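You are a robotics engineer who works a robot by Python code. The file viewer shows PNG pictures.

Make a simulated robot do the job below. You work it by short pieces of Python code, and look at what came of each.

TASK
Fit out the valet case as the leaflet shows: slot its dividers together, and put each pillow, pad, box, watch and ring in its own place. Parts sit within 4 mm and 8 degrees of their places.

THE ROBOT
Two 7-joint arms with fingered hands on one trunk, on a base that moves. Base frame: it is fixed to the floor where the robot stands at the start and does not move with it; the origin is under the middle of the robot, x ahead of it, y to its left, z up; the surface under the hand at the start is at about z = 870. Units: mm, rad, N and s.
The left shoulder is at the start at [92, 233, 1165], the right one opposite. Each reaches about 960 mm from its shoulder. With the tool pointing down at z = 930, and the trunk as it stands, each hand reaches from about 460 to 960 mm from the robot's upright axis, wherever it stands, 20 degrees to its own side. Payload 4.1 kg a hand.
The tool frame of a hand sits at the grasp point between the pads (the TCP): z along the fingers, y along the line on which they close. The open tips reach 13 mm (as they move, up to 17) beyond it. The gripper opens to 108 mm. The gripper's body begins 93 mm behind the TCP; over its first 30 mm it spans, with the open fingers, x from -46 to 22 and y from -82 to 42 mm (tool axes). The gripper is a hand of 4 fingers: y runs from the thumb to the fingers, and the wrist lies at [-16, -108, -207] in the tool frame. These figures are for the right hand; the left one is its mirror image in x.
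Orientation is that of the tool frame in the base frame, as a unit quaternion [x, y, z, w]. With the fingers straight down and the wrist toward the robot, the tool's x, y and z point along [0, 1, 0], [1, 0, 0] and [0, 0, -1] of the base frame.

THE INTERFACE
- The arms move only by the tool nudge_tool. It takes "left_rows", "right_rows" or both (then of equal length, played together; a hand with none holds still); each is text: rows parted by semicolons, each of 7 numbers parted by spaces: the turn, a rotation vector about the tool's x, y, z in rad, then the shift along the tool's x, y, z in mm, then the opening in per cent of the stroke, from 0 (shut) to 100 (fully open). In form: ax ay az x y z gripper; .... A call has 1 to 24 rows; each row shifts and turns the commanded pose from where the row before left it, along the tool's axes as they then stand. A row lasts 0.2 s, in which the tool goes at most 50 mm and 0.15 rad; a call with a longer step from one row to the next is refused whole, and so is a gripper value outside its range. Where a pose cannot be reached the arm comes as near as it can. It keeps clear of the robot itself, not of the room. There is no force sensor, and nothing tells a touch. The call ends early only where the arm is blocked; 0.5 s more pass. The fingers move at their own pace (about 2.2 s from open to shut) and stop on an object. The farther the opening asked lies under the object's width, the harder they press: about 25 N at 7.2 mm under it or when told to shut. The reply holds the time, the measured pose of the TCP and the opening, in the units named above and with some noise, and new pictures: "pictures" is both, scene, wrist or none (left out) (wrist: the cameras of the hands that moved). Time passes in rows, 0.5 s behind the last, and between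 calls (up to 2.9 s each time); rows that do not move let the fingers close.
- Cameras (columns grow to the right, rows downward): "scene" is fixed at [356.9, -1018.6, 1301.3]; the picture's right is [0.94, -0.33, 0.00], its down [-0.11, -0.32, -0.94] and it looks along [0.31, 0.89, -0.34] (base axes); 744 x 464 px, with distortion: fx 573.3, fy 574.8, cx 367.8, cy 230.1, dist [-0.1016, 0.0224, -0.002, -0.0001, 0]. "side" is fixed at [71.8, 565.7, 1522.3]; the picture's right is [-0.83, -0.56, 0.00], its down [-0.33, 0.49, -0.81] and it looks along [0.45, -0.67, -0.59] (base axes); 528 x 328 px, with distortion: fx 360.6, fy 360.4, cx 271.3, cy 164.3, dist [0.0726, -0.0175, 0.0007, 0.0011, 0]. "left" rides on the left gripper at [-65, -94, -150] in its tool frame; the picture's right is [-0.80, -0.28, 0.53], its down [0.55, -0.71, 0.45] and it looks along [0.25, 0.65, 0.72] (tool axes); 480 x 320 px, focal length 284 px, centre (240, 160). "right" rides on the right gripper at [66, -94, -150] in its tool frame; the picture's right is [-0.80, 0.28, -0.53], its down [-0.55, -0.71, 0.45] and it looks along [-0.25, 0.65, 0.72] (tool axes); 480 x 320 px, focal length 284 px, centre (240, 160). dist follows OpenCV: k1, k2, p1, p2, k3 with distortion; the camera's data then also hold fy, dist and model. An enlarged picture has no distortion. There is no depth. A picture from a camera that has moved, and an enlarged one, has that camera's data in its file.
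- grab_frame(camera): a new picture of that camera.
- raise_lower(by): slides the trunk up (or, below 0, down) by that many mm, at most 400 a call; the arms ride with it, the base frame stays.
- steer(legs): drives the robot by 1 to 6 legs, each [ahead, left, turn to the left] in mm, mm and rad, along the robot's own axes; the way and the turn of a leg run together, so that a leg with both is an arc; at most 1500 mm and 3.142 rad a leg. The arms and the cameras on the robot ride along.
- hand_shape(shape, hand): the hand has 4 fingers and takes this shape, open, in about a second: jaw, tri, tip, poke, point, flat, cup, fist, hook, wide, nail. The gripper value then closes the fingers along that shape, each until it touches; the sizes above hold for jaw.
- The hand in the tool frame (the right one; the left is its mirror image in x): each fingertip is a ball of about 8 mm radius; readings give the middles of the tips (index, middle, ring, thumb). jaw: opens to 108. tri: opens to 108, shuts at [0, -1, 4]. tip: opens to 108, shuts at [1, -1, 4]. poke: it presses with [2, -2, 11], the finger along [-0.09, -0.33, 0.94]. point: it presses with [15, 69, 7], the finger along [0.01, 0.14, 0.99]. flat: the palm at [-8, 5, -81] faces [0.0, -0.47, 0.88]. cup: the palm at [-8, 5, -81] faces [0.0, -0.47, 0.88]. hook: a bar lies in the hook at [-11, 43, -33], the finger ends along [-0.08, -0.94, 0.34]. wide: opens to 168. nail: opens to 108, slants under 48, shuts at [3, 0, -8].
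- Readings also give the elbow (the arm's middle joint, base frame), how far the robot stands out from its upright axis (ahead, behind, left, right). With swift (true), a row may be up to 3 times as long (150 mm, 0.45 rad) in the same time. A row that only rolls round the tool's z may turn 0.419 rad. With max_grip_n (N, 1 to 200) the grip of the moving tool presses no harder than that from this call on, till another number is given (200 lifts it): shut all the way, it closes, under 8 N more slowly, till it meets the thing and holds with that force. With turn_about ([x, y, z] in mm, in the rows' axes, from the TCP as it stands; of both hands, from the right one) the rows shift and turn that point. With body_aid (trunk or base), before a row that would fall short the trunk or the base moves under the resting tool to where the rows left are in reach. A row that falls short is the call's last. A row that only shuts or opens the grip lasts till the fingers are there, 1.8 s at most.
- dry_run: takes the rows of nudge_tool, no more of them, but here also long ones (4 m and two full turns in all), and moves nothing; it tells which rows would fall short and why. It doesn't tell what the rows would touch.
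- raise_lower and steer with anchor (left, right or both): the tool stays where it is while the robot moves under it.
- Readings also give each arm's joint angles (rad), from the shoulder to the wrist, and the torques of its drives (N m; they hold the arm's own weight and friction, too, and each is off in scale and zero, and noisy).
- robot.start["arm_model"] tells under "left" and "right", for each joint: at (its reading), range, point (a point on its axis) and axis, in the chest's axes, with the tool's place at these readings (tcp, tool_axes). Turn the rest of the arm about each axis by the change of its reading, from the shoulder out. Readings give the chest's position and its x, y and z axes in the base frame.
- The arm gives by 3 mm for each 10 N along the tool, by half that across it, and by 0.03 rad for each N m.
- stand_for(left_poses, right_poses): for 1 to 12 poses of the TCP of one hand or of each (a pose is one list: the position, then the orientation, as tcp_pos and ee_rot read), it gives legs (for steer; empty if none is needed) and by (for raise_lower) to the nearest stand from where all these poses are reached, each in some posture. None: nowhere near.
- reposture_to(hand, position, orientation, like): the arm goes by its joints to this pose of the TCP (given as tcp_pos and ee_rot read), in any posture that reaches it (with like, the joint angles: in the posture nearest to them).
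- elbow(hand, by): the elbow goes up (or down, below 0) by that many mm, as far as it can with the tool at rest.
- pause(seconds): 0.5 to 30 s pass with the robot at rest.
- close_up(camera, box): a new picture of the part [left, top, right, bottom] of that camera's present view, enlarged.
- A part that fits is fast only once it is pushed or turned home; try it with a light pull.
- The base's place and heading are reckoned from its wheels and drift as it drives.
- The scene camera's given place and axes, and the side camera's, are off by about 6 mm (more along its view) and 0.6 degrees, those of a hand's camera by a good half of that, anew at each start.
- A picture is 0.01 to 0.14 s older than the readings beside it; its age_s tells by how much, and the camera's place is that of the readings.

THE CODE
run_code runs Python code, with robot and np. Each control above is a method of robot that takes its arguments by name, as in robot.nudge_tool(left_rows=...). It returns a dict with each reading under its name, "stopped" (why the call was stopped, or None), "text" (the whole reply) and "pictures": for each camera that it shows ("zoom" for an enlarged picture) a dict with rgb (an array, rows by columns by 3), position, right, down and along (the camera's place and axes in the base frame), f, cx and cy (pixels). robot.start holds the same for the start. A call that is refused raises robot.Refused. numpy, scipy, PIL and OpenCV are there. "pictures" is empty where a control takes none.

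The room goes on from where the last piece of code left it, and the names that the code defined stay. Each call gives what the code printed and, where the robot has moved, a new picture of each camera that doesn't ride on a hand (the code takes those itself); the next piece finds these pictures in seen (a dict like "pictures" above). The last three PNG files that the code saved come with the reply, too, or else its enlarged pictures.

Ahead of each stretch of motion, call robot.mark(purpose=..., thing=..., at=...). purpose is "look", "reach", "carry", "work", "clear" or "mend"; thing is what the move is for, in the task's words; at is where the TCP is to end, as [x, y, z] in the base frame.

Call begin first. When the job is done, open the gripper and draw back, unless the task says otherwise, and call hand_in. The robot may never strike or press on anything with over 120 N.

Request:
begin()

```text
The code runs in /workdir/runs/start0.
t: 0.0
left_tcp_pos: [664.0, 120.9, 1195.2]
left_ee_rot: [0.707, 0.707, 0.0, -0.001]
left_grip_width: 107.5
left_shape: jaw
left_fingertips: [[-9.3, 60.9, 3.9], [10.3, 60.9, 4.2], [28.0, 62.2, 0.5], [7.6, -60.9, 2.1]]
left_joint angles: [1.621, 0.935, -0.955, 1.894, 1.274, -1.698, 1.246]
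left_joint torques: [21.73, 8.09, 8.21, -0.51, -1.42, 0.42, -0.22]
left_elbow: [412.4, 417.2, 1258.9]
right_tcp_pos: [498.5, -355.7, 1204.6]
right_ee_rot: [0.707, 0.708, 0.001, -0.001]
right_grip_width: 107.7
right_shape: jaw
right_fingertips: [[9.2, 61.4, 4.4], [-9.6, 62.6, 4.2], [-27.9, 61.4, 0.2], [-6.6, -60.7, 2.2]]
right_joint angles: [1.07, 1.534, -0.246, 1.892, -1.597, 1.73, -2.515]
right_joint torques: [20.95, 16.56, 6.57, -1.57, 0.35, -0.6, 0.18]
right_elbow: [220.9, -589.1, 1224.1]
trunk travel left (down, up): [-650.0, 290.0]
robot x, y, heading: [-0.8, 2.1, -0.004]
stands out: [745.0, 289.0, 491.0, 666.0]
chest position: [5.0, -0.9, 1141.8]
chest axes: [[1.0, 0.0, -0.0039], [0.0, 1.0, 0.001], [0.0039, -0.001, 1.0]]
at 0 s; pictures: scene, side
```

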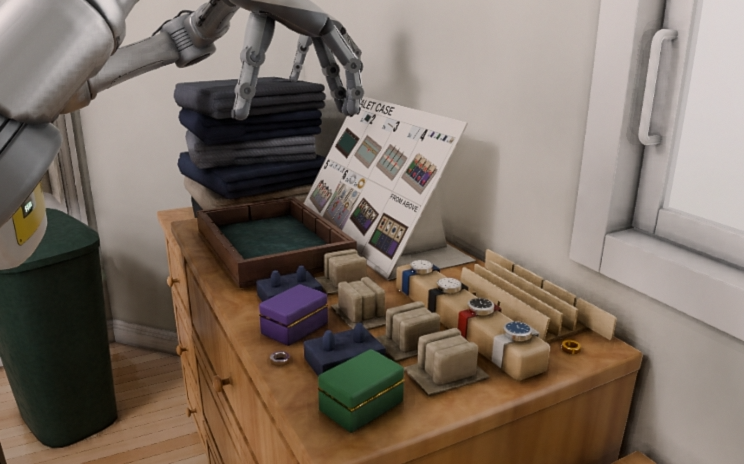

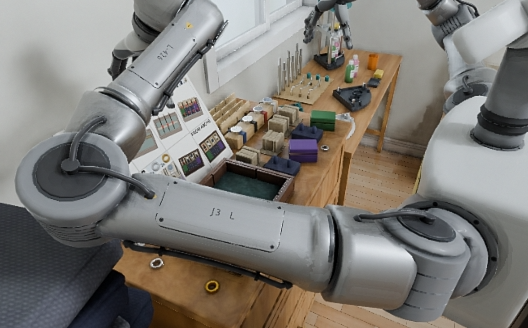

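```python
from PIL import Image
import cv2, json
print(robot.start.keys())
def save(p,name):
    Image.fromarray(np.asarray(p['rgb']).astype(np.uint8)).save(name)
r=robot.close_up(camera='scene',box=[300,85,480,285])
z=r['pictures']['zoom']; print(z['rgb'].shape, {k:v for k,v in z.items() if k!='rgb'})
save(z,'a.png')
r=robot.grab_frame(camera='left'); save(r['pictures']['left'],'b.png'); print({k:v for k,v in r['pictures']['left'].items() if k!='rgb'})
r=robot.grab_frame(camera='right'); save(r['pictures']['right'],'c.png')
print(robot.start['arm_model'])
```

```text
dict_keys(['stopped', 'text', 't', 'left_tcp_pos', 'left_ee_rot', 'left_grip_width', 'left_shape', 'left_fingertips', 'left_joint angles', 'left_joint torques', 'left_elbow', 'right_tcp_pos', 'right_ee_rot', 'right_grip_width', 'right_shape', 'right_fingertips', 'right_joint angles', 'right_joint torques', 'right_elbow', 'trunk travel left (down, up)', 'robot x, y, heading', 'stands out', 'chest position', 'chest axes', 'pictures', 'arm_model'])
(462, 744, 3) {'position': array([  356.9, -1018.6,  1301.3]), 'right': array([ 0.9444, -0.3287,  0.    ]), 'down': array([-0.1119, -0.3215, -0.9403]), 'along': array([ 0.3091,  0.888 , -0.3404]), 'f': 1316.5, 'cx': 320.2, 'cy': 335.1, 'age_s': 0.072}
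{'position': array([ 570.4,   55.9, 1344.1]), 'right': array([-0.283 , -0.799 , -0.5305]), 'down': array([-0.7087,  0.5469, -0.4456]), 'along': array([ 0.6462,  0.2499, -0.7211]), 'f': 284.0, 'cx': 240.0, 'cy': 160.0, 'age_s': 0.048}
{'left': {'at': [1.62106, 0.93567, -0.95522, 1.89316, 1.27461, -1.69786, 1.24582], 'range': [[-1.15192, 2.96706], [-0.40143, 2.56563], [-2.56563, 2.56563], [0.03491, 2.51327], [-2.86234, 2.86234], [-2.00713, 2.00713], [-3.00197, 3.00197]], 'point': [[65.6, 166.9, 0.4], [87.2, 233.7, 22.2], [179.4, 297.5, 47.1], [408.9, 421.0, 117.2], [456.0, 330.4, 158.6], [544.6, 140.4, 262.1], [578.0, 140.4, 218.4]], 'axis': [[0.0011, -0.9556, -0.2945], [-0.0539, -0.2941, 0.9542], [-0.8028, -0.5555, -0.2166], [0.3869, -0.209, -0.8981], [-0.1759, 0.9394, -0.2944], [-0.7529, -0.321, -0.5745], [-0.6068, 0.0007, 0.7948]], 'slides': [False, False, False, False, False, False, False], 'tcp': [654.1, 124.0, 55.9], 'tool_axes': [[-0.001, 1.0, -0.0016], [1.0, 0.001, 0.0063], [0.0063, -0.0016, -1.0]]}, 'right': {'at': [1.07058, 1.53397, -0.24574, 1.89124, -1.59628, 1.72997, -2.51432], 'range': [[-1.15192, 2.96706], [-0.40143, 2.56563], [-2.56563, 2.56563], [0.03491, 2.51327], [-2.86234, 2.86234], [-2.00713, 2.00713], [-3.00197, 3.00197]], 'point': [[65.6, -164.5, 0.7], [84.6, -234.7, 11.7], [117.9, -343.6, 26.6], [216.4, -588.5, 83.0], [288.6, -552.6, 158.2], [379.2, -369.7, 272.0], [412.6, -369.7, 228.3]], 'axis': [[-0.0011, -0.955, 0.2965], [-0.4764, -0.2602, -0.8399], [0.2895, -0.9484, 0.1296], [-0.6894, -0.1126, 0.7156], [0.5391, 0.5801, 0.6107], [-0.4661, 0.8093, -0.3574], [0.6072, -0.0012, -0.7946]], 'slides': [False, False, False, False, False, False, False], 'tcp': [488.8, -353.7, 65.7], 'tool_axes': [[0.0003, 1.0, -0.0012], [1.0, -0.0003, 0.0067], [0.0067, -0.0012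, -1.0]]}}
at 0 s; pictures: a.png, b.png, c.png
```

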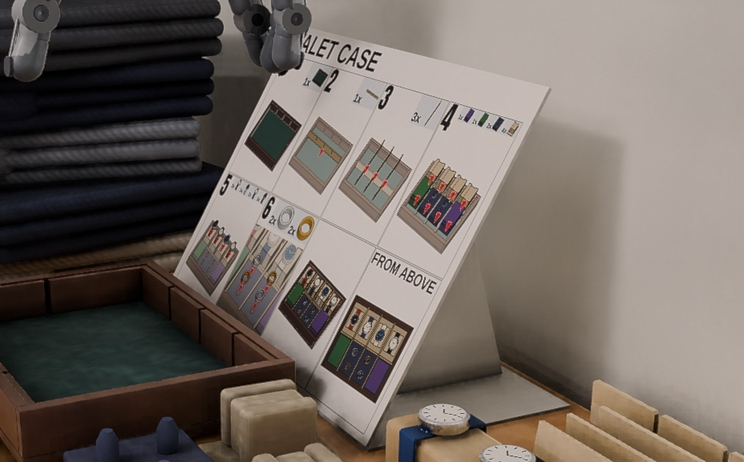

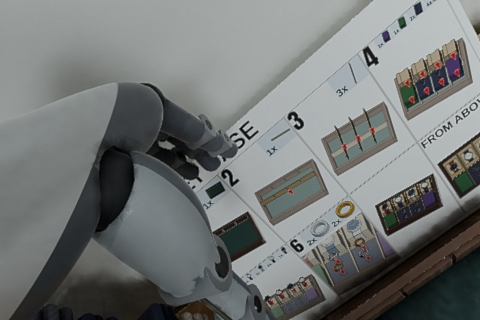

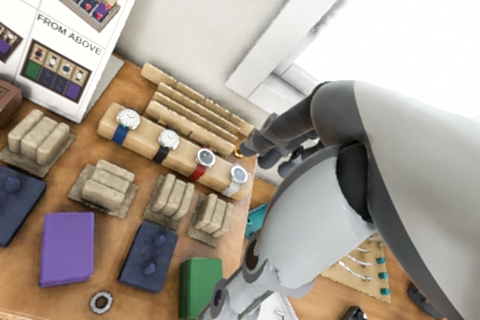

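```python
def cu(cam,box,name):
    r=robot.close_up(camera=cam,box=box); z=r['pictures']['zoom']; save(z,name); return z
z=cu('left',[365,0,480,125],'a.png'); print(z['rgb'].shape,z['f'])
z=cu('left',[245,60,410,230],'b.png')
z=cu('left',[280,180,400,300],'c.png')
```

```text
(320, 480, 3) 726.9
at 0 s; pictures: a.png, b.png, c.png
```

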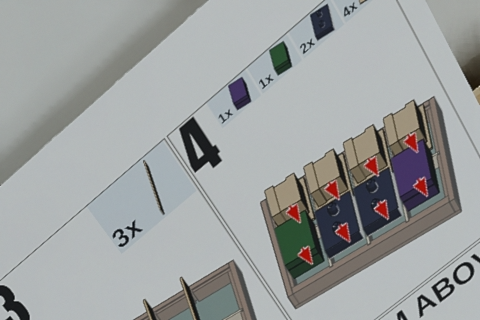

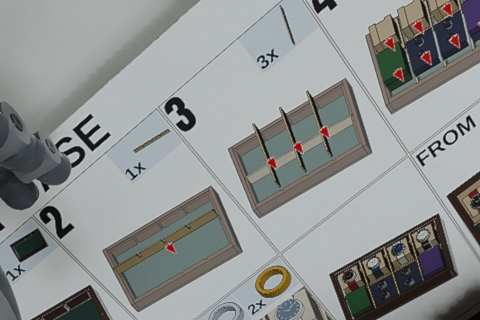

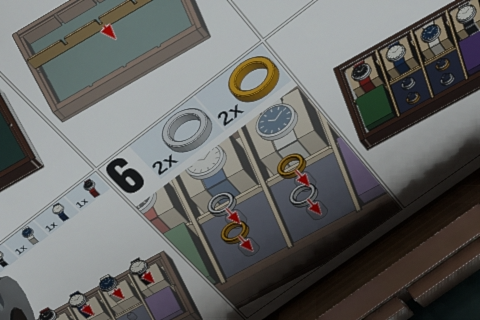

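```python
z=cu('left',[225,235,335,320],'a.png')
z=cu('right',[0,20,120,120],'b.png')
z=cu('scene',[360,200,430,265],'c.png')
```

```text
at 0 s; pictures: a.png, b.png, c.png
```

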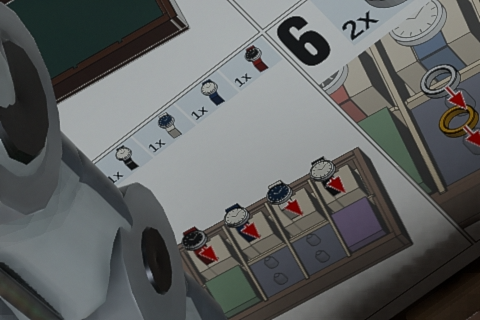

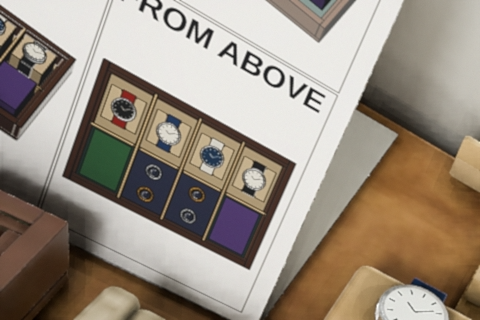

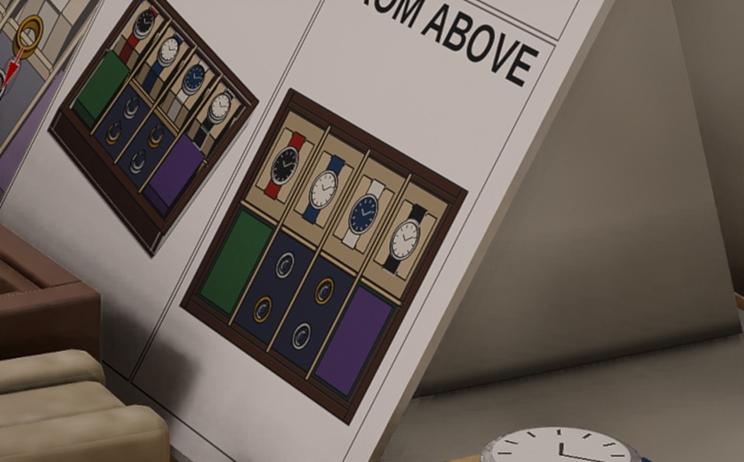

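```python
z=cu('scene',[440,230,640,380],'a.png')
z=cu('scene',[240,240,440,440],'b.png')
z=cu('scene',[190,180,370,300],'c.png')
```

```text
at 0 s; pictures: a.png, b.png, c.png
```

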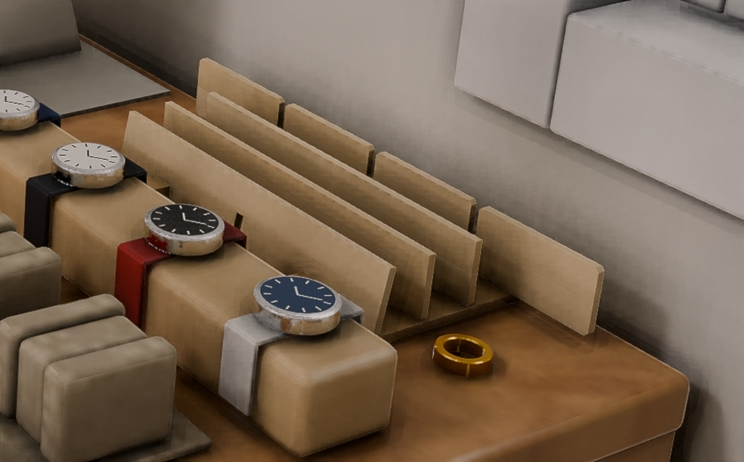

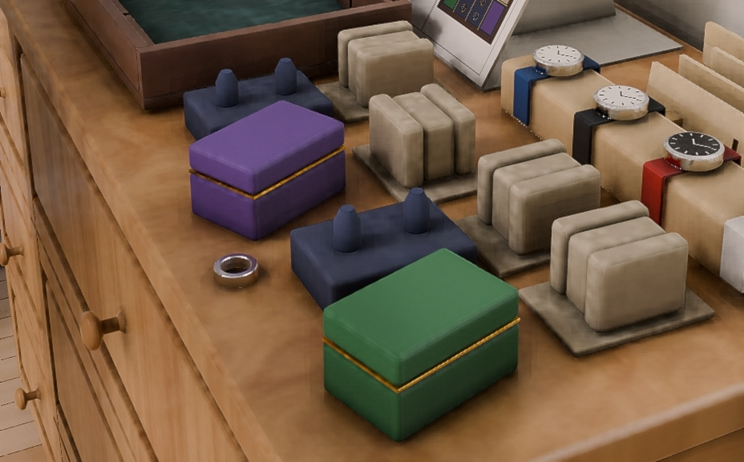

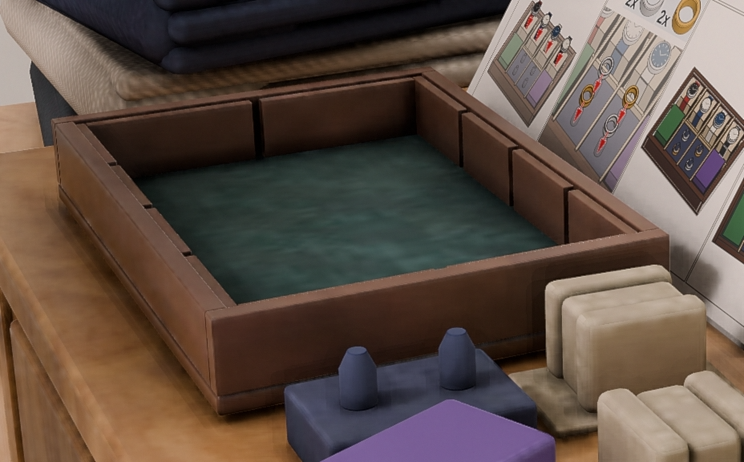

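```python
z=cu('right',[90,50,270,210],'a.png')
z=cu('right',[0,100,250,320],'b.png')
z=cu('side',[130,90,350,310],'c.png')
```

```text
at 0 s; pictures: a.png, b.png, c.png
```

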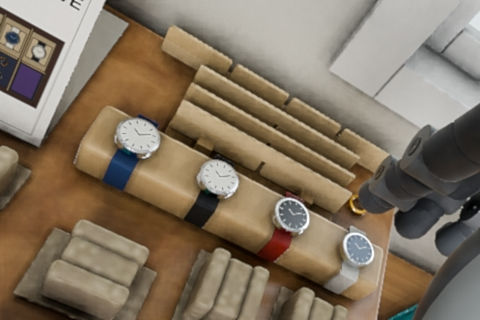

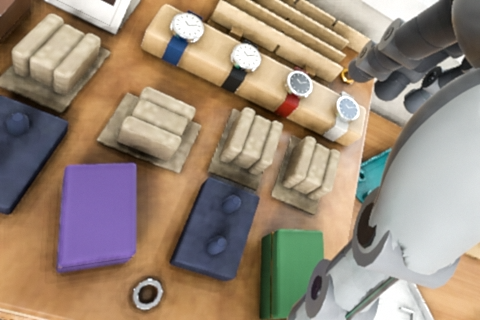

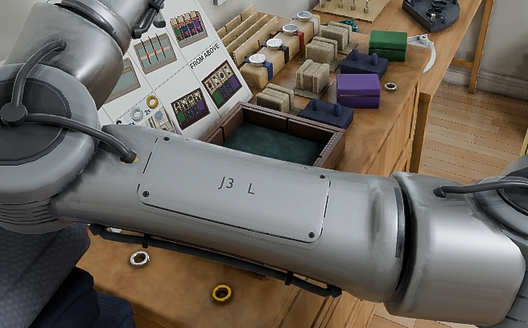

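```python
from scipy.spatial.transform import Rotation as Rot
from PIL import ImageDraw
def proj(c,P):
    P=np.asarray(P,float); d=P-c['position']
    x=d@c['right']; y=d@c['down']; z=d@c['along']
    return np.stack([c['cx']+c['f']*x/z, c['cy']+c['f']*y/z],-1)
def ray(c,u,v):
    d=c['along']+c['right']*(u-c['cx'])/c['f']+c['down']*(v-c['cy'])/c['f']; return d/np.linalg.norm(d)
def onz(c,u,v,z):
    d=ray(c,u,v); return c['position']+d*(z-c['position'][2])/d[2]
def tri(obs):
    A=np.zeros((3,3));b=np.zeros(3)
    for c,u,v in obs:
        d=ray(c,u,v);M=np.eye(3)-np.outer(d,d);A+=M;b+=M@c['position']
    P=np.linalg.solve(A,b)
    return P,[round(float(np.linalg.norm(np.cross(P-c['position'],ray(c,u,v)))),1) for c,u,v in obs]
SZ={'scene':(744,464),'side':(528,328),'left':(480,320),'right':(480,320)}
def mosaic(cam,box,k=4):
    # one undistorted big picture from close-ups
    W,H=SZ[cam]; tw,th=W/k,H/k
    l,t,r_,b=box
    nx=max(1,int(np.ceil((r_-l-tw)/(tw*0.88)))+1); ny=max(1,int(np.ceil((b-t-th)/(th*0.88)))+1)
    xs=np.linspace(l,r_-tw,nx) if nx>1 else [min(max((l+r_-tw)/2,0),W-tw)]
    ys=np.linspace(t,b-th,ny) if ny>1 else [min(max((t+b-th)/2,0),H-th)]
    tiles=[]
    for y in ys:
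        for x in xs:
            tiles.append(robot.close_up(camera=cam,box=[float(x),float(y),float(x+tw),float(y+th)])['pictures']['zoom'])
    f=np.mean([z['f'] for z in tiles])
    x0=min(-z['cx']/z['f'] for z in tiles)*f; x1=max((W-z['cx'])/z['f'] for z in tiles)*f
    y0=min(-z['cy']/z['f'] for z in tiles)*f; y1=max((H-z['cy'])/z['f'] for z in tiles)*f
    ow,oh=int(x1-x0),int(y1-y0)
    acc=np.zeros((oh,ow,3),np.float32); wt=np.zeros((oh,ow),np.float32)
    wm=np.outer(np.minimum(np.arange(H)+1,H-np.arange(H)).clip(0,20),np.minimum(np.arange(W)+1,W-np.arange(W)).clip(0,20)).astype(np.float32)**2
    for z in tiles:
        s=f/z['f']; M=np.array([[s,0,-x0-z['cx']*s],[0,s,-y0-z['cy']*s]])
        w=cv2.warpAffine(wm,M,(ow,oh)); acc+=cv2.warpAffine(z['rgb'].astype(np.float32),M,(ow,oh),borderMode=cv2.BORDER_REPLICATE)*w[...,None]; wt+=w
    out={k_:np.array(tiles[0][k_]) for k_ in ['position','right','down','along']}
    out.update(f=f,cx=-x0,cy=-y0,rgb=(acc/np.maximum(wt,1e-6)[...,None]).astype(np.uint8))
    return out
def ortho(c,z,xr,yr,s=2.0,grid=50,name=None):
    # picture up = +x, picture left = +y
    xs=np.arange(xr[1],xr[0],-1/s); ys=np.arange(yr[1],yr[0],-1/s)
    X,Y=np.meshgrid(xs,ys,indexing='ij'); uv=proj(c,np.stack([X,Y,np.full_like(X,z)],-1)).astype(np.float32)
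    im=Image.fromarray(cv2.remap(c['rgb'].astype(np.uint8),uv[...,0],uv[...,1],cv2.INTER_CUBIC))
    if grid:
        d=ImageDraw.Draw(im,'RGBA')
        for x in np.arange(np.ceil(xr[0]/grid)*grid,xr[1],grid):
            v=(xr[1]-x)*s; d.line([(0,v),(im.width,v)],fill=(0,255,255,70)); d.text((2,v-11),str(int(x)),fill=(255,255,0,255))
        for y in np.arange(np.ceil(yr[0]/grid)*grid,yr[1],grid):
            u=(yr[1]-y)*s; d.line([(u,0),(u,im.height)],fill=(0,255,255,70)); d.text((u+2,2),str(int(y)),fill=(255,255,0,255))
    if name: im.save(name)
    return im
import time
t0=time.time()
S0=mosaic('scene',[160,170,660,460],k=4); print(S0['rgb'].shape,time.time()-t0)
R0=mosaic('right',[0,0,300,320],k=4); print(R0['rgb'].shape,time.time()-t0)
D0=mosaic('side',[110,80,370,320],k=4); print(D0['rgb'].shape,time.time()-t0)
save(S0,'a.png'); save(R0,'b.png'); save(D0,'c.png')
```

```text
(1164, 2016, 3) 15.860938787460327
(1279, 1199, 3) 25.013561487197876
(957, 1038, 3) 32.88874936103821
at 0 s; pictures: b.png, c.png
```

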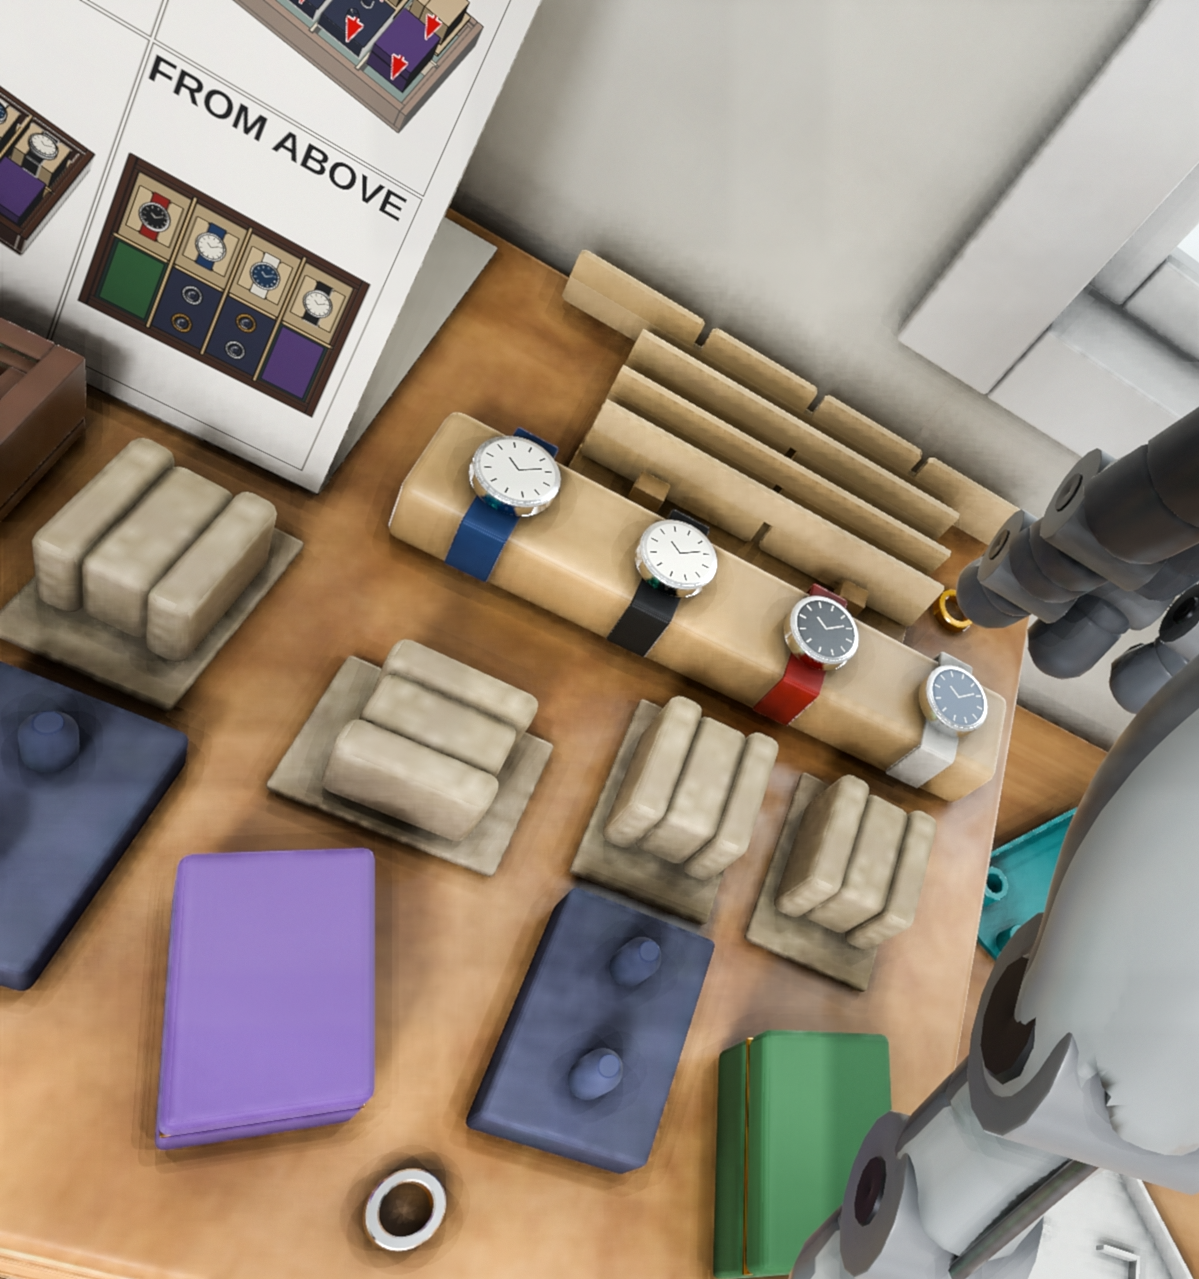

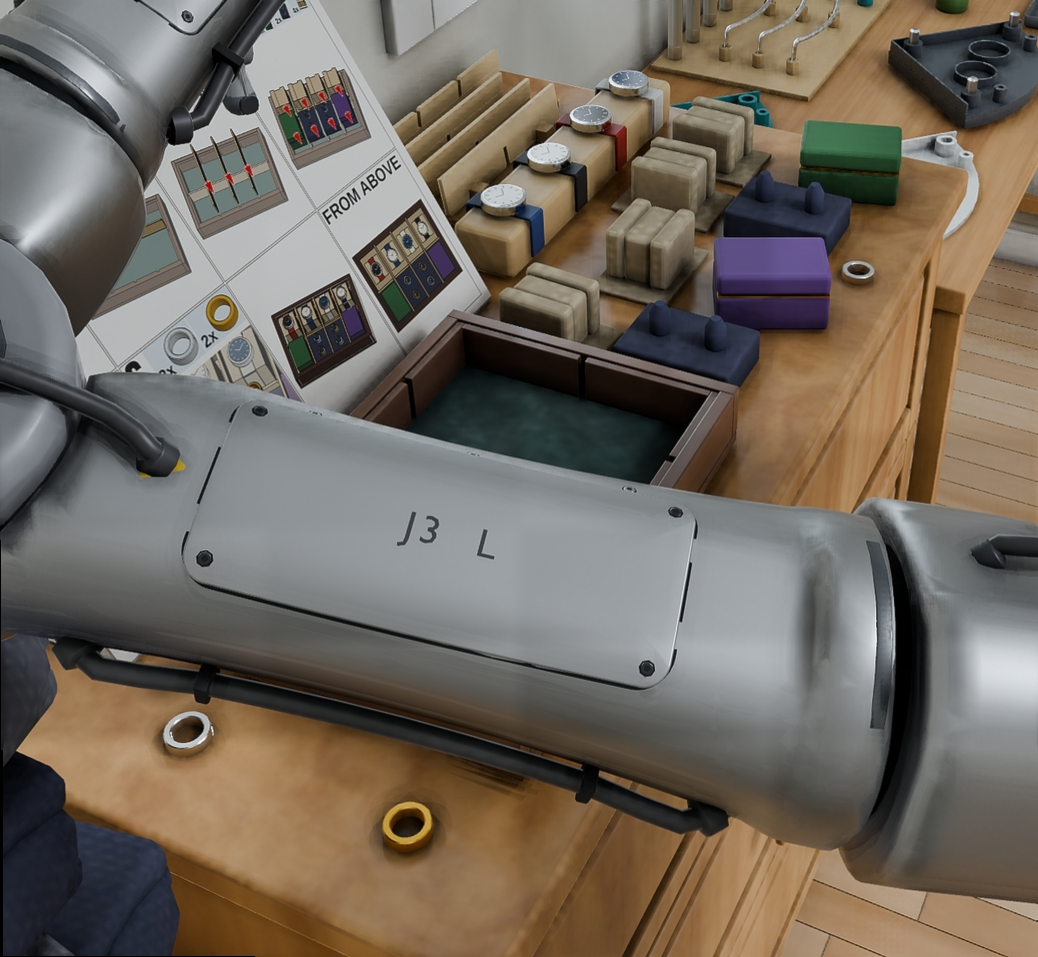

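```python
def crop(c,box,name=None,scale=1,tick=100):
    l,t,r_,b=[int(v) for v in box]
    im=Image.fromarray(c['rgb'][t:b,l:r_].astype(np.uint8))
    if scale!=1: im=im.resize((int(im.width*scale),int(im.height*scale)),Image.BICUBIC)
    if name: im.save(name)
    return im
crop(S0,[0,0,1100,1164],'a.png'); crop(S0,[900,200,2016,1100],'b.png')
ortho(R0,870,[380,860],[-560,-60],s=2,name='c.png')
```

```text
at 0 s; pictures: a.png, b.png, c.png
```

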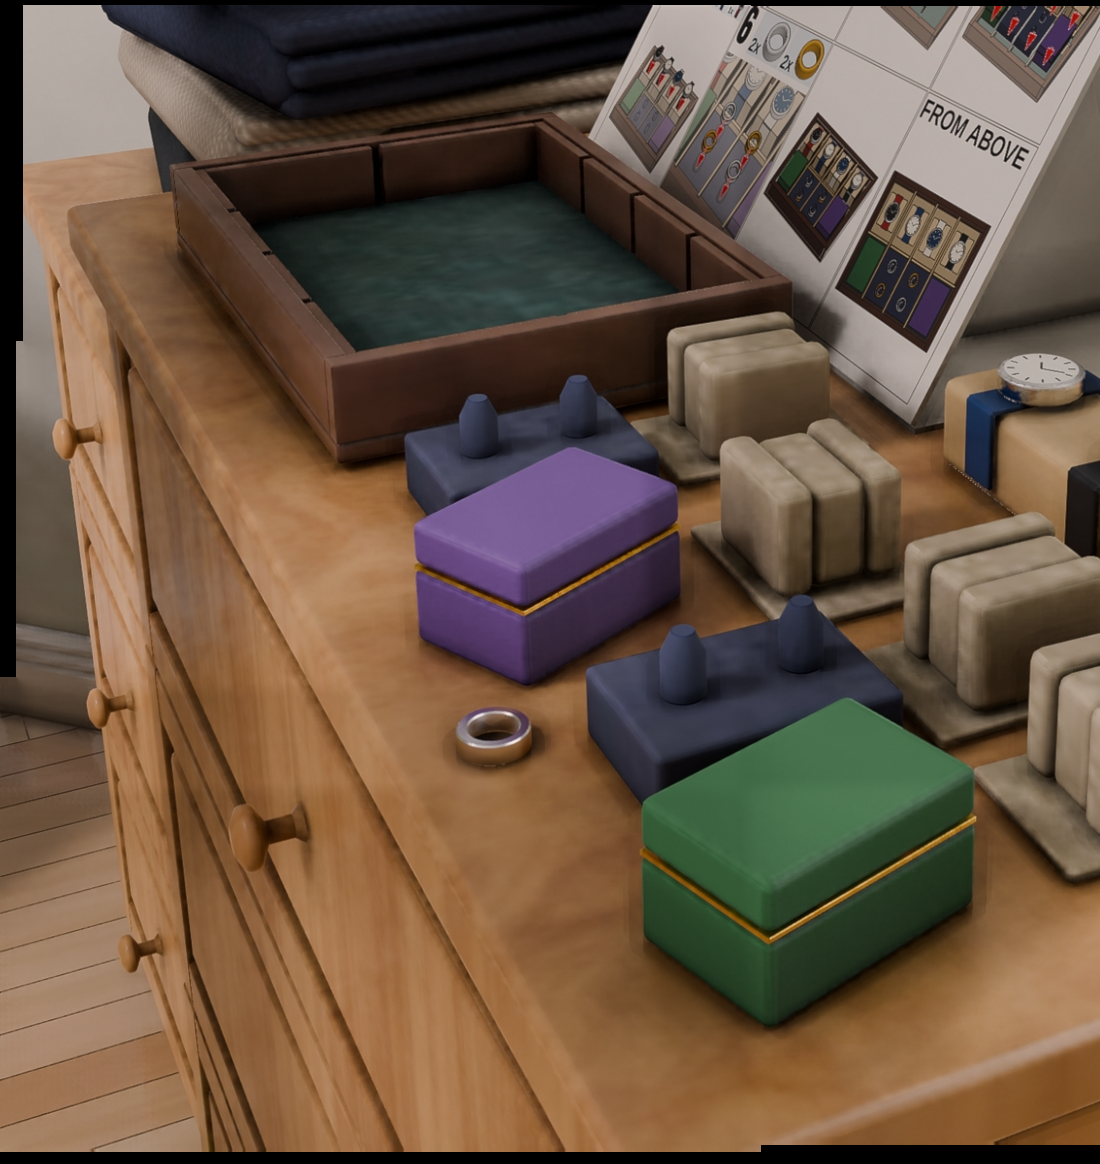

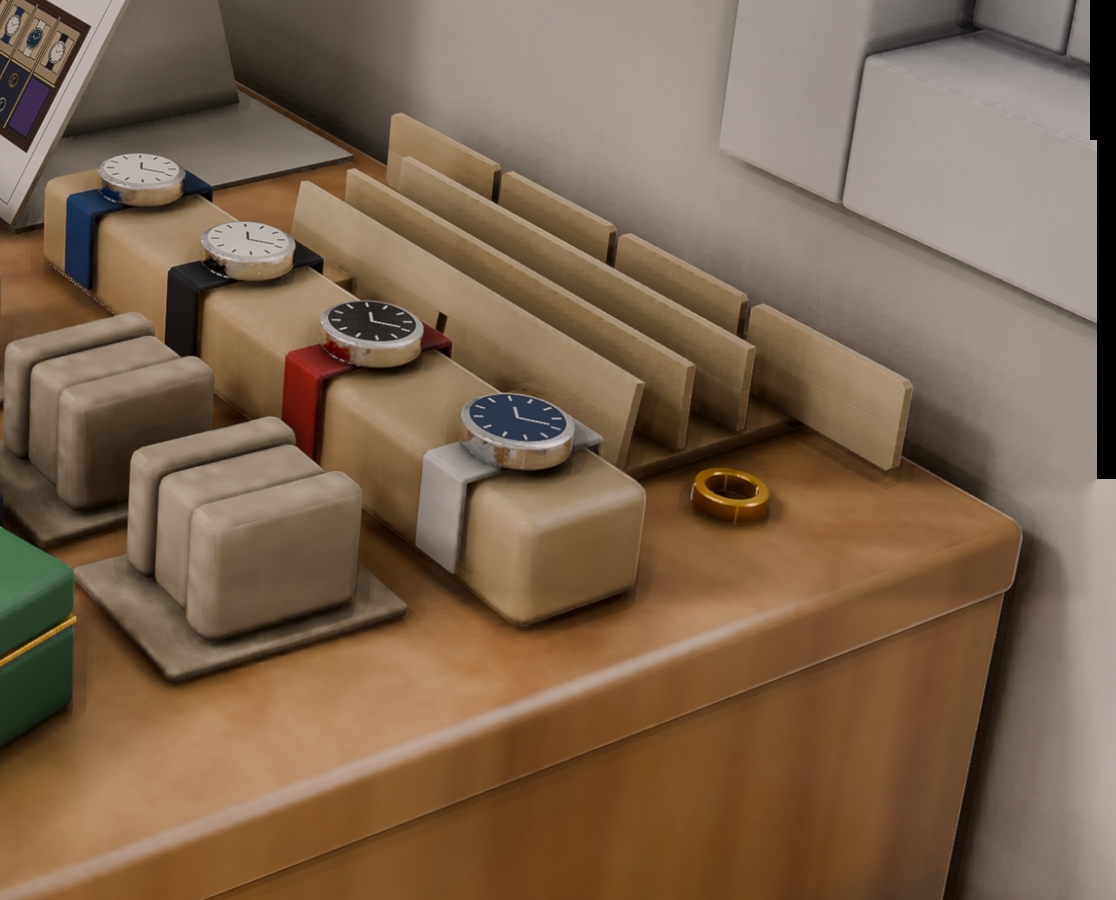

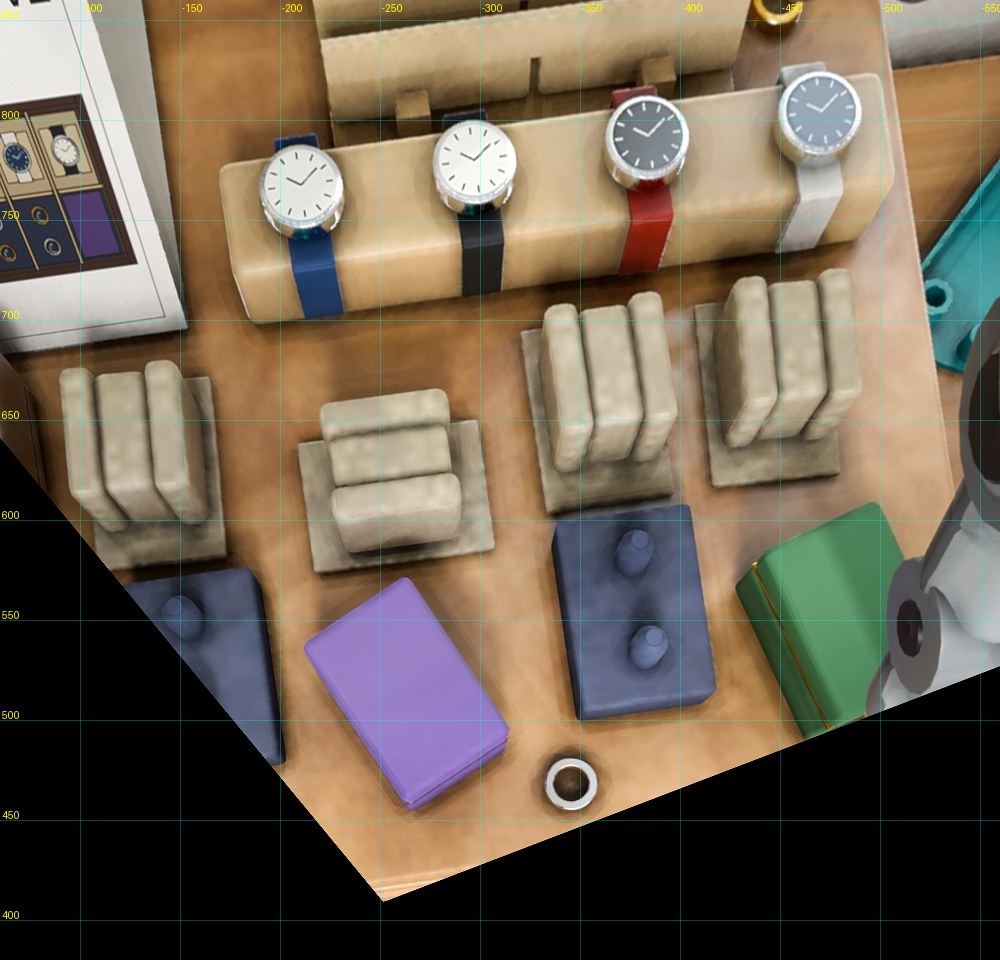

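```python
L0=mosaic('left',[160,0,480,320],k=4)
pts={'wB':[(S0,1042,368),(R0,520,470),(D0,503,195)],
'wK':[(S0,1148,438),(R0,680,553),(D0,548,153)],
'wR':[(S0,1272,520),(R0,824,628),(D0,589,115)],
'wW':[(S0,1417,617),(R0,957,697),(D0,627,80)],
'p2n':[(S0,682,630),(R0,609,1062),(D0,815,184)],
'p2f':[(S0,799,600),(R0,649,950),(D0,766,173)],
'p1f':[(S0,577,379),(R0,52,724),(D0,660,303)],
'p1n':[(S0,477,398),(D0,716,317)],
'ring':[(S0,494,724),(R0,405,1209),(D0,858,268)],
'caseFR':[(S0,791,281),(R0,86,358),(D0,455,310)],
'caseNR':[(S0,330,359),(D0,738,387)],
'longL':[(S0,1298,313),(R0,583,250)],
'longR':[(S0,1810,583),(R0,1020,512),(D0,495,50)],
}
for k,v in pts.items(): 
    P,e=tri(v); print(k,P.round(1),e)
save(L0,'a.png')
```

```text
wB [ 730.6 -219.1  924. ] [0.3, 2.5, 2.8]
wK [ 742.5 -296.2  923.2] [0.5, 2.9, 3.3]
wR [ 754.7 -373.5  921.9] [0.6, 3.4, 3.8]
wW [ 766.8 -451.8  920.8] [0.8, 3.7, 4.3]
p2n [ 528.3 -376.5  922.2] [3.9, 0.6, 4.2]
p2f [ 571.5 -370.4  922.1] [3.0, 0.9, 3.8]
p1f [ 540.6 -162.7  923.5] [2.6, 1.3, 3.1]
p1n [ 496.6 -167.8  924.4] [3.1, 3.1]
ring [ 467.7 -344.8  878.9] [4.1, 1.1, 4.8]
caseFR [663.6 -76.6 920.6] [0.9, 1.3, 1.5]
caseNR [ 442.7 -106.8  924.6] [2.4, 2.4]
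longL [ 885.8 -168.3  908.2] [1.9, 1.9]
longR [ 931.  -455.7  906.2] [2.1, 5.6, 4.5]
at 0 s; pictures: a.png
```

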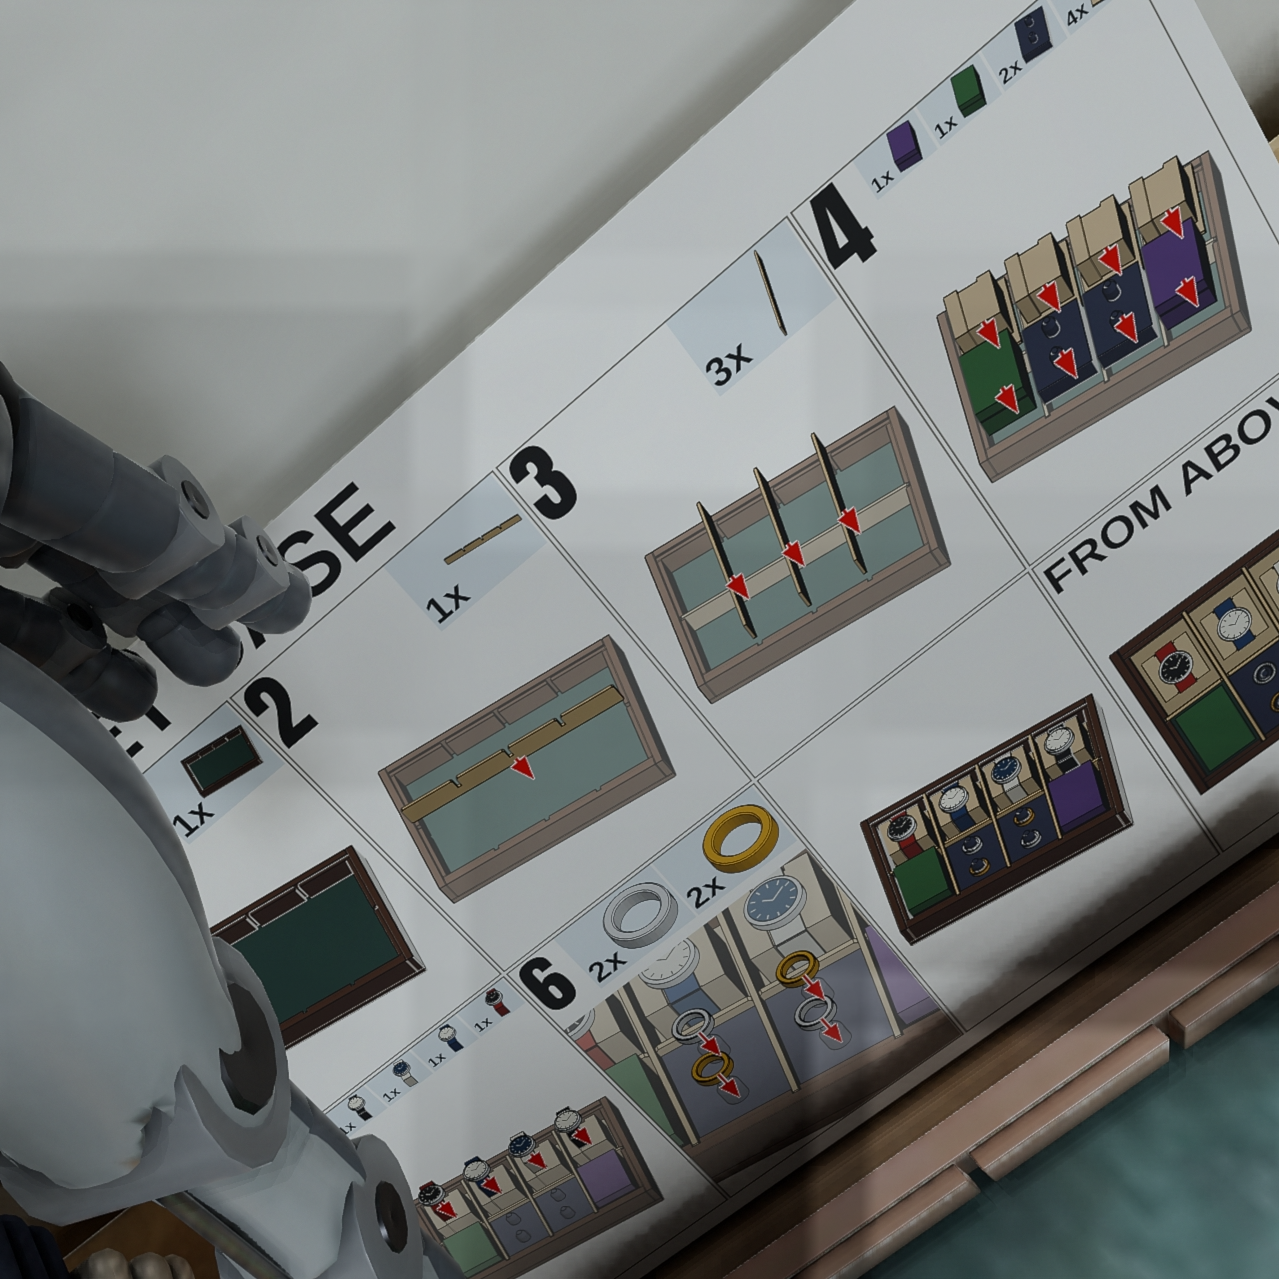

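```python
S0b=mosaic('scene',[290,90,480,290],k=5)
fa={'TL':[(S0,899,172),(R0,130,154),(L0,1110,655),(D0,353,252)],
'TR':[(S0,993,223),(R0,369,282),(D0,419,200)],
'BR':[(S0,927,351),(R0,311,416),(D0,463,270)],
'BL':[(S0,836,288),(R0,78,299),(L0,1202,794),(D0,396,332)]}
FA={}
for k,v in fa.items():
    P,e=tri(v); FA[k]=P; print(k,P.round(1),e)
eu=(FA['TR']-FA['TL']+FA['BR']-FA['BL']); eu/=np.linalg.norm(eu); ev=(FA['BL']-FA['TL']+FA['BR']-FA['TR']); ev-=eu*(ev@eu); ev/=np.linalg.norm(ev)
print(eu,ev)
def rect(c,o,eu,ev,ur,vr,s=3):
    us=np.arange(ur[0],ur[1],1/s); vs=np.arange(vr[0],vr[1],1/s)
    U,V=np.meshgrid(us,vs); P=o+U[...,None]*eu+V[...,None]*ev
    uv=proj(c,P).astype(np.float32)
    return cv2.remap(c['rgb'].astype(np.uint8),uv[...,0],uv[...,1],cv2.INTER_CUBIC),uv
ims=[rect(c,FA['TL'],eu,ev,[-320,110],[-200,110],1.5)[0] for c in (S0b,R0,L0,D0)]
Image.fromarray(np.vstack([np.hstack(ims[:2]),np.hstack(ims[2:])])).save('a.png')
```

```text
TL [727.  -47.5 960.8] [1.9, 3.0, 2.8, 4.4]
TR [ 742.3 -133.2  959. ] [1.3, 2.8, 1.5]
BR [ 708.8 -138.9  903.3] [0.4, 2.0, 2.4]
BL [694.7 -50.3 904.2] [0.5, 1.3, 4.0, 4.7]
[ 0.16646538 -0.98593181 -0.01509098] [-0.50347369 -0.0718278  -0.86101975]
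at 0 s; pictures: a.png
```

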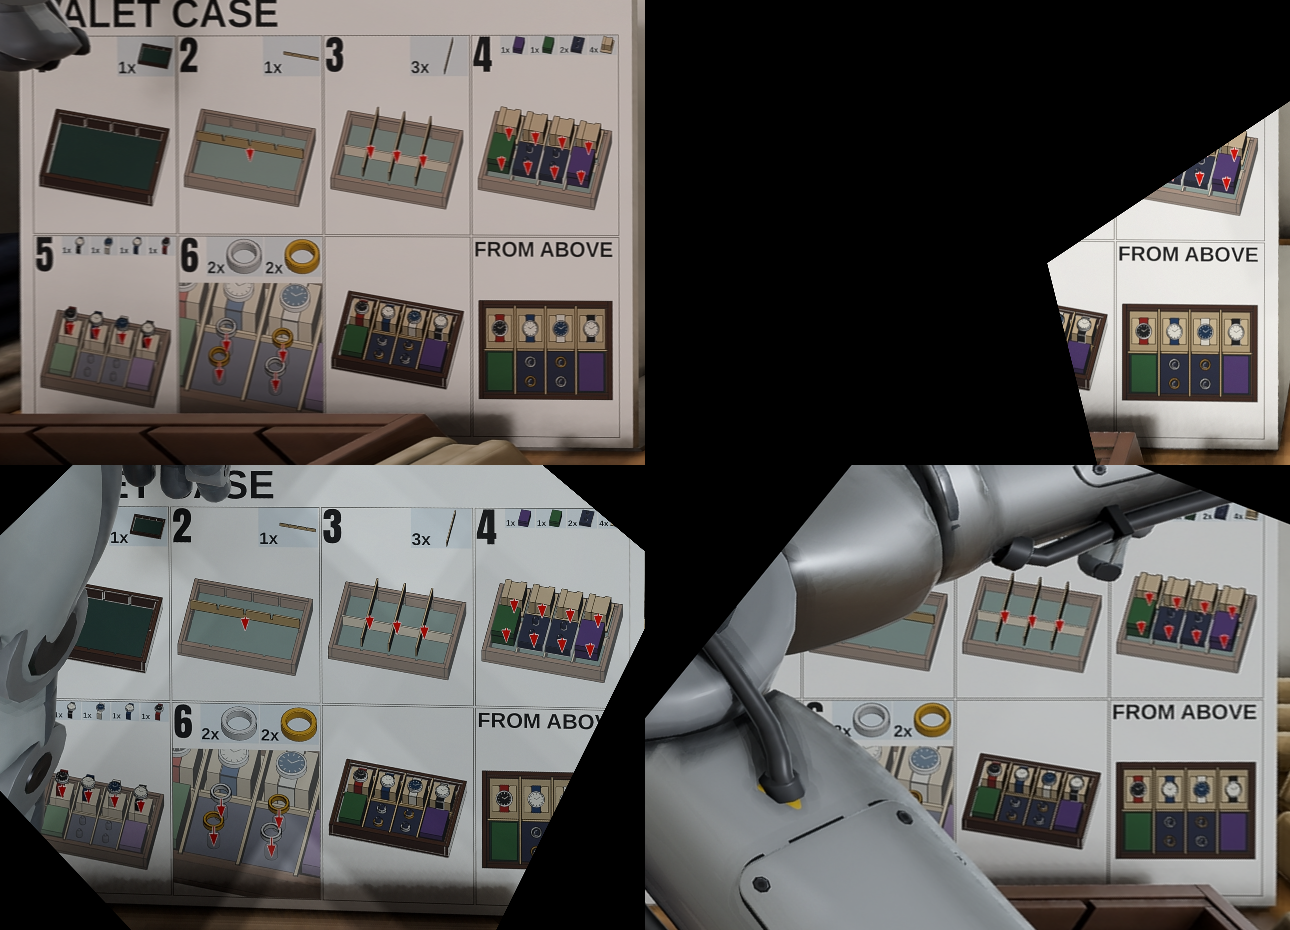

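```python
from scipy.optimize import least_squares
s=4
RR=[rect(c,FA['TL'],eu,ev,[-320,110],[-200,110],s) for c in (S0b,R0,L0,D0)]
cams=[S0b,R0,L0,D0]
def hp(im):
    g=cv2.cvtColor(im,cv2.COLOR_RGB2GRAY).astype(np.float32); g=np.log(g+20)
    return cv2.GaussianBlur(g,(0,0),1.2)-cv2.GaussianBlur(g,(0,0),8)
G=[hp(r[0]) for r in RR]
corn=cv2.goodFeaturesToTrack(G[0],200,0.03,40,blockSize=15)[:,0].astype(int)
def subpix(m):
    _,mx,_,(x,y)=cv2.minMaxLoc(m)
    if x in (0,m.shape[1]-1) or y in (0,m.shape[0]-1): return None
    dx=0.5*(m[y,x-1]-m[y,x+1])/(m[y,x-1]-2*m[y,x]+m[y,x+1]); dy=0.5*(m[y-1,x]-m[y+1,x])/(m[y-1,x]-2*m[y,x]+m[y+1,x])
    return x+dx,y+dy,mx
tracks=[]
h=28;w=40
for x,y in corn:
    if min(x,y)<h+w or x>G[0].shape[1]-h-w-1 or y>G[0].shape[0]-h-w-1 or y>(200+65)*s or y<(200-178)*s: continue
    T=G[0][y-h:y+h+1,x-h:x+h+1]; tr=[(S0b,*RR[0][1][y,x])]
    for j in (1,2,3):
        m=cv2.matchTemplate(G[j][y-h-w:y+h+w+1,x-h-w:x+h+w+1],T,cv2.TM_CCOEFF_NORMED); q=subpix(m)
        if q and q[2]>0.8:
            uv=proj(cams[j],FA['TL']+(-320+(x-w+q[0])/s)*eu+(-200+(y-w+q[1])/s)*ev); tr.append((cams[j],*uv))
    if len(tr)>1: tracks.append(tr)
print(len(tracks),[sum(any(o[0] is c for o in t) for t in tracks) for c in cams])
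leaf_tracks=tracks
im=rect(S0b,FA['TL'],eu,ev,[-5,95],[-5,72],11)[0]; Image.fromarray(im).save('a.png')
im=rect(R0,FA['TL'],eu,ev,[-5,95],[-5,72],11)[0]; Image.fromarray(im).save('b.png')
```

```text
158 [158, 44, 141, 93]
at 0 s; pictures: a.png, b.png
```

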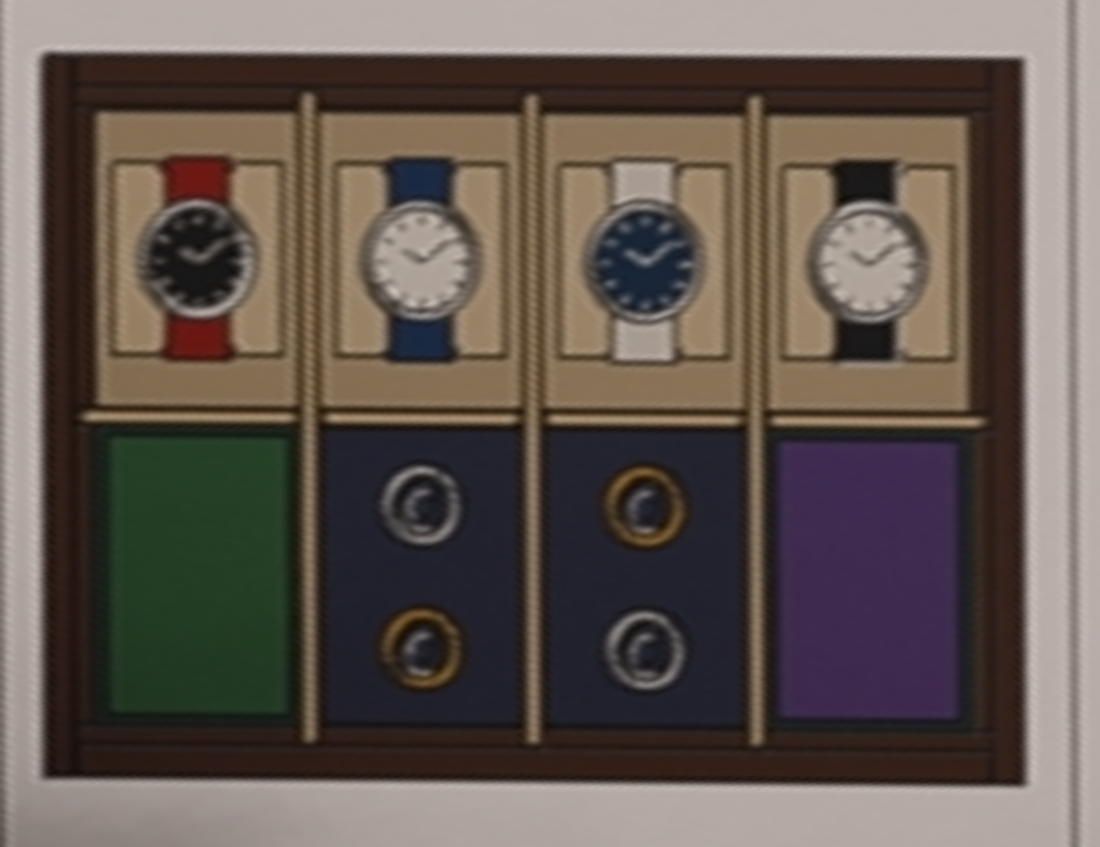

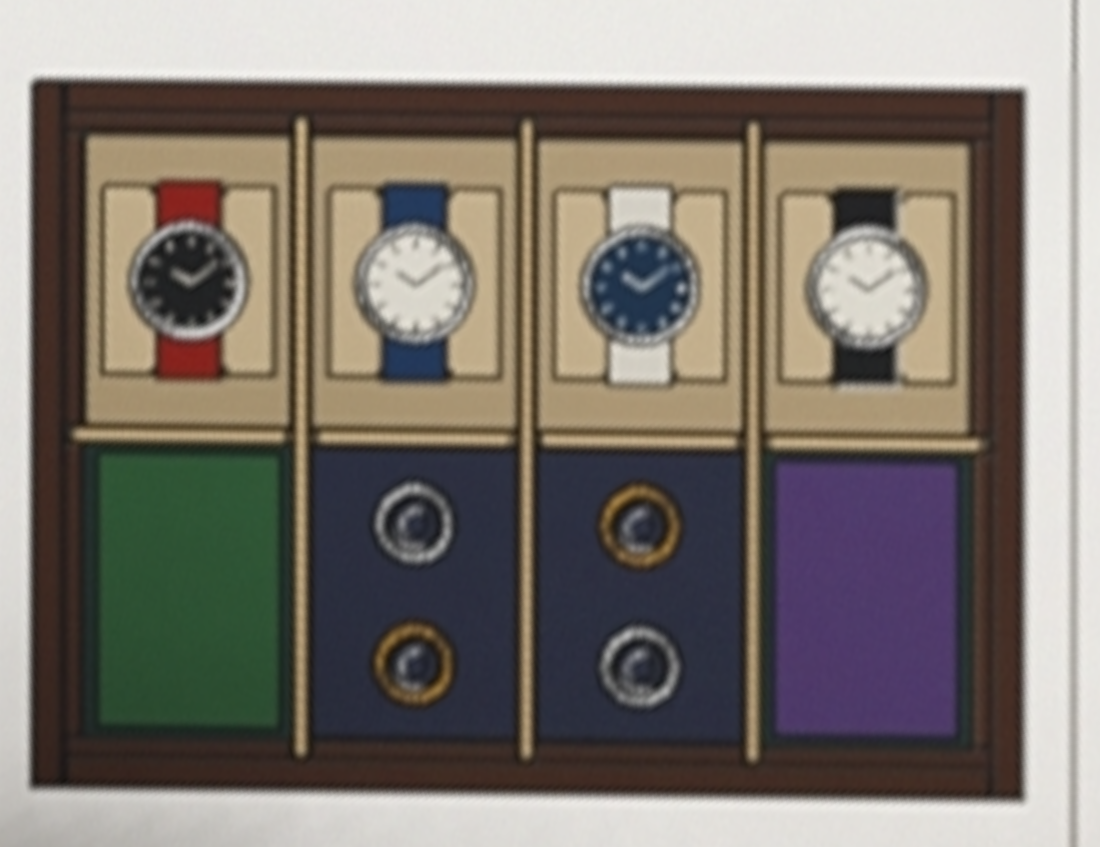

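```python
st=robot.start
def pose(r,h): return np.array(r[h+'_tcp_pos'],float), Rot.from_quat(r[h+'_ee_rot']).as_matrix()
def tips(r,h):
    p,R=pose(r,h); return p+np.array(r[h+'_fingertips'])@R.T
def draw(c,items,box=None,scale=1,name=None):
    if box is None: box=[0,0,c['rgb'].shape[1],c['rgb'].shape[0]]
    l,t=int(box[0]),int(box[1])
    im=Image.fromarray(c['rgb'].astype(np.uint8)).crop([int(v) for v in box])
    if scale!=1: im=im.resize((int(im.width*scale),int(im.height*scale)),Image.BICUBIC)
    d=ImageDraw.Draw(im)
    T=lambda P:(proj(c,P)-[l,t]+0.5)*scale-0.5
    for it in items:
        if it[0]=='ball':
            P,rad=it[1],it[2]; dv=P-c['position']; dist=np.linalg.norm(dv); dv=dv/dist
            a=np.cross(dv,[0.1,0.2,1]);a/=np.linalg.norm(a);b=np.cross(dv,a); th=np.linspace(0,2*np.pi,40)
            d.line([tuple(q) for q in T(P+rad*(np.outer(np.cos(th),a)+np.outer(np.sin(th),b)))],fill=it[3] if len(it)>3 else 'red')
        elif it[0]=='line':
            d.line([tuple(q) for q in T(np.array(it[1]))],fill=it[2] if len(it)>2 else 'red')
        elif it[0]=='pt':
            u,v=T(np.array(it[1])); col=it[2] if len(it)>2 else 'red'; d.line([(u-5,v),(u+5,v)],fill=col); d.line([(u,v-5),(u,v+5)],fill=col)
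    if name: im.save(name)
    return im
Sh=mosaic('scene',[225,20,375,125],k=5)
draw(Sh,[('ball',P,8) for P in tips(st,'right')]+[('ball',P,8,'cyan') for P in tips(st,'left')],name='a.png',scale=1.2)
draw(R0,[('ball',P,8) for P in tips(st,'right')],box=[780,400,1199,1279],name='b.png')
draw(L0,[('ball',P,8) for P in tips(st,'left')],box=[0,400,500,1279],name='c.png')
```

```text
at 0 s; pictures: a.png, b.png, c.png
```

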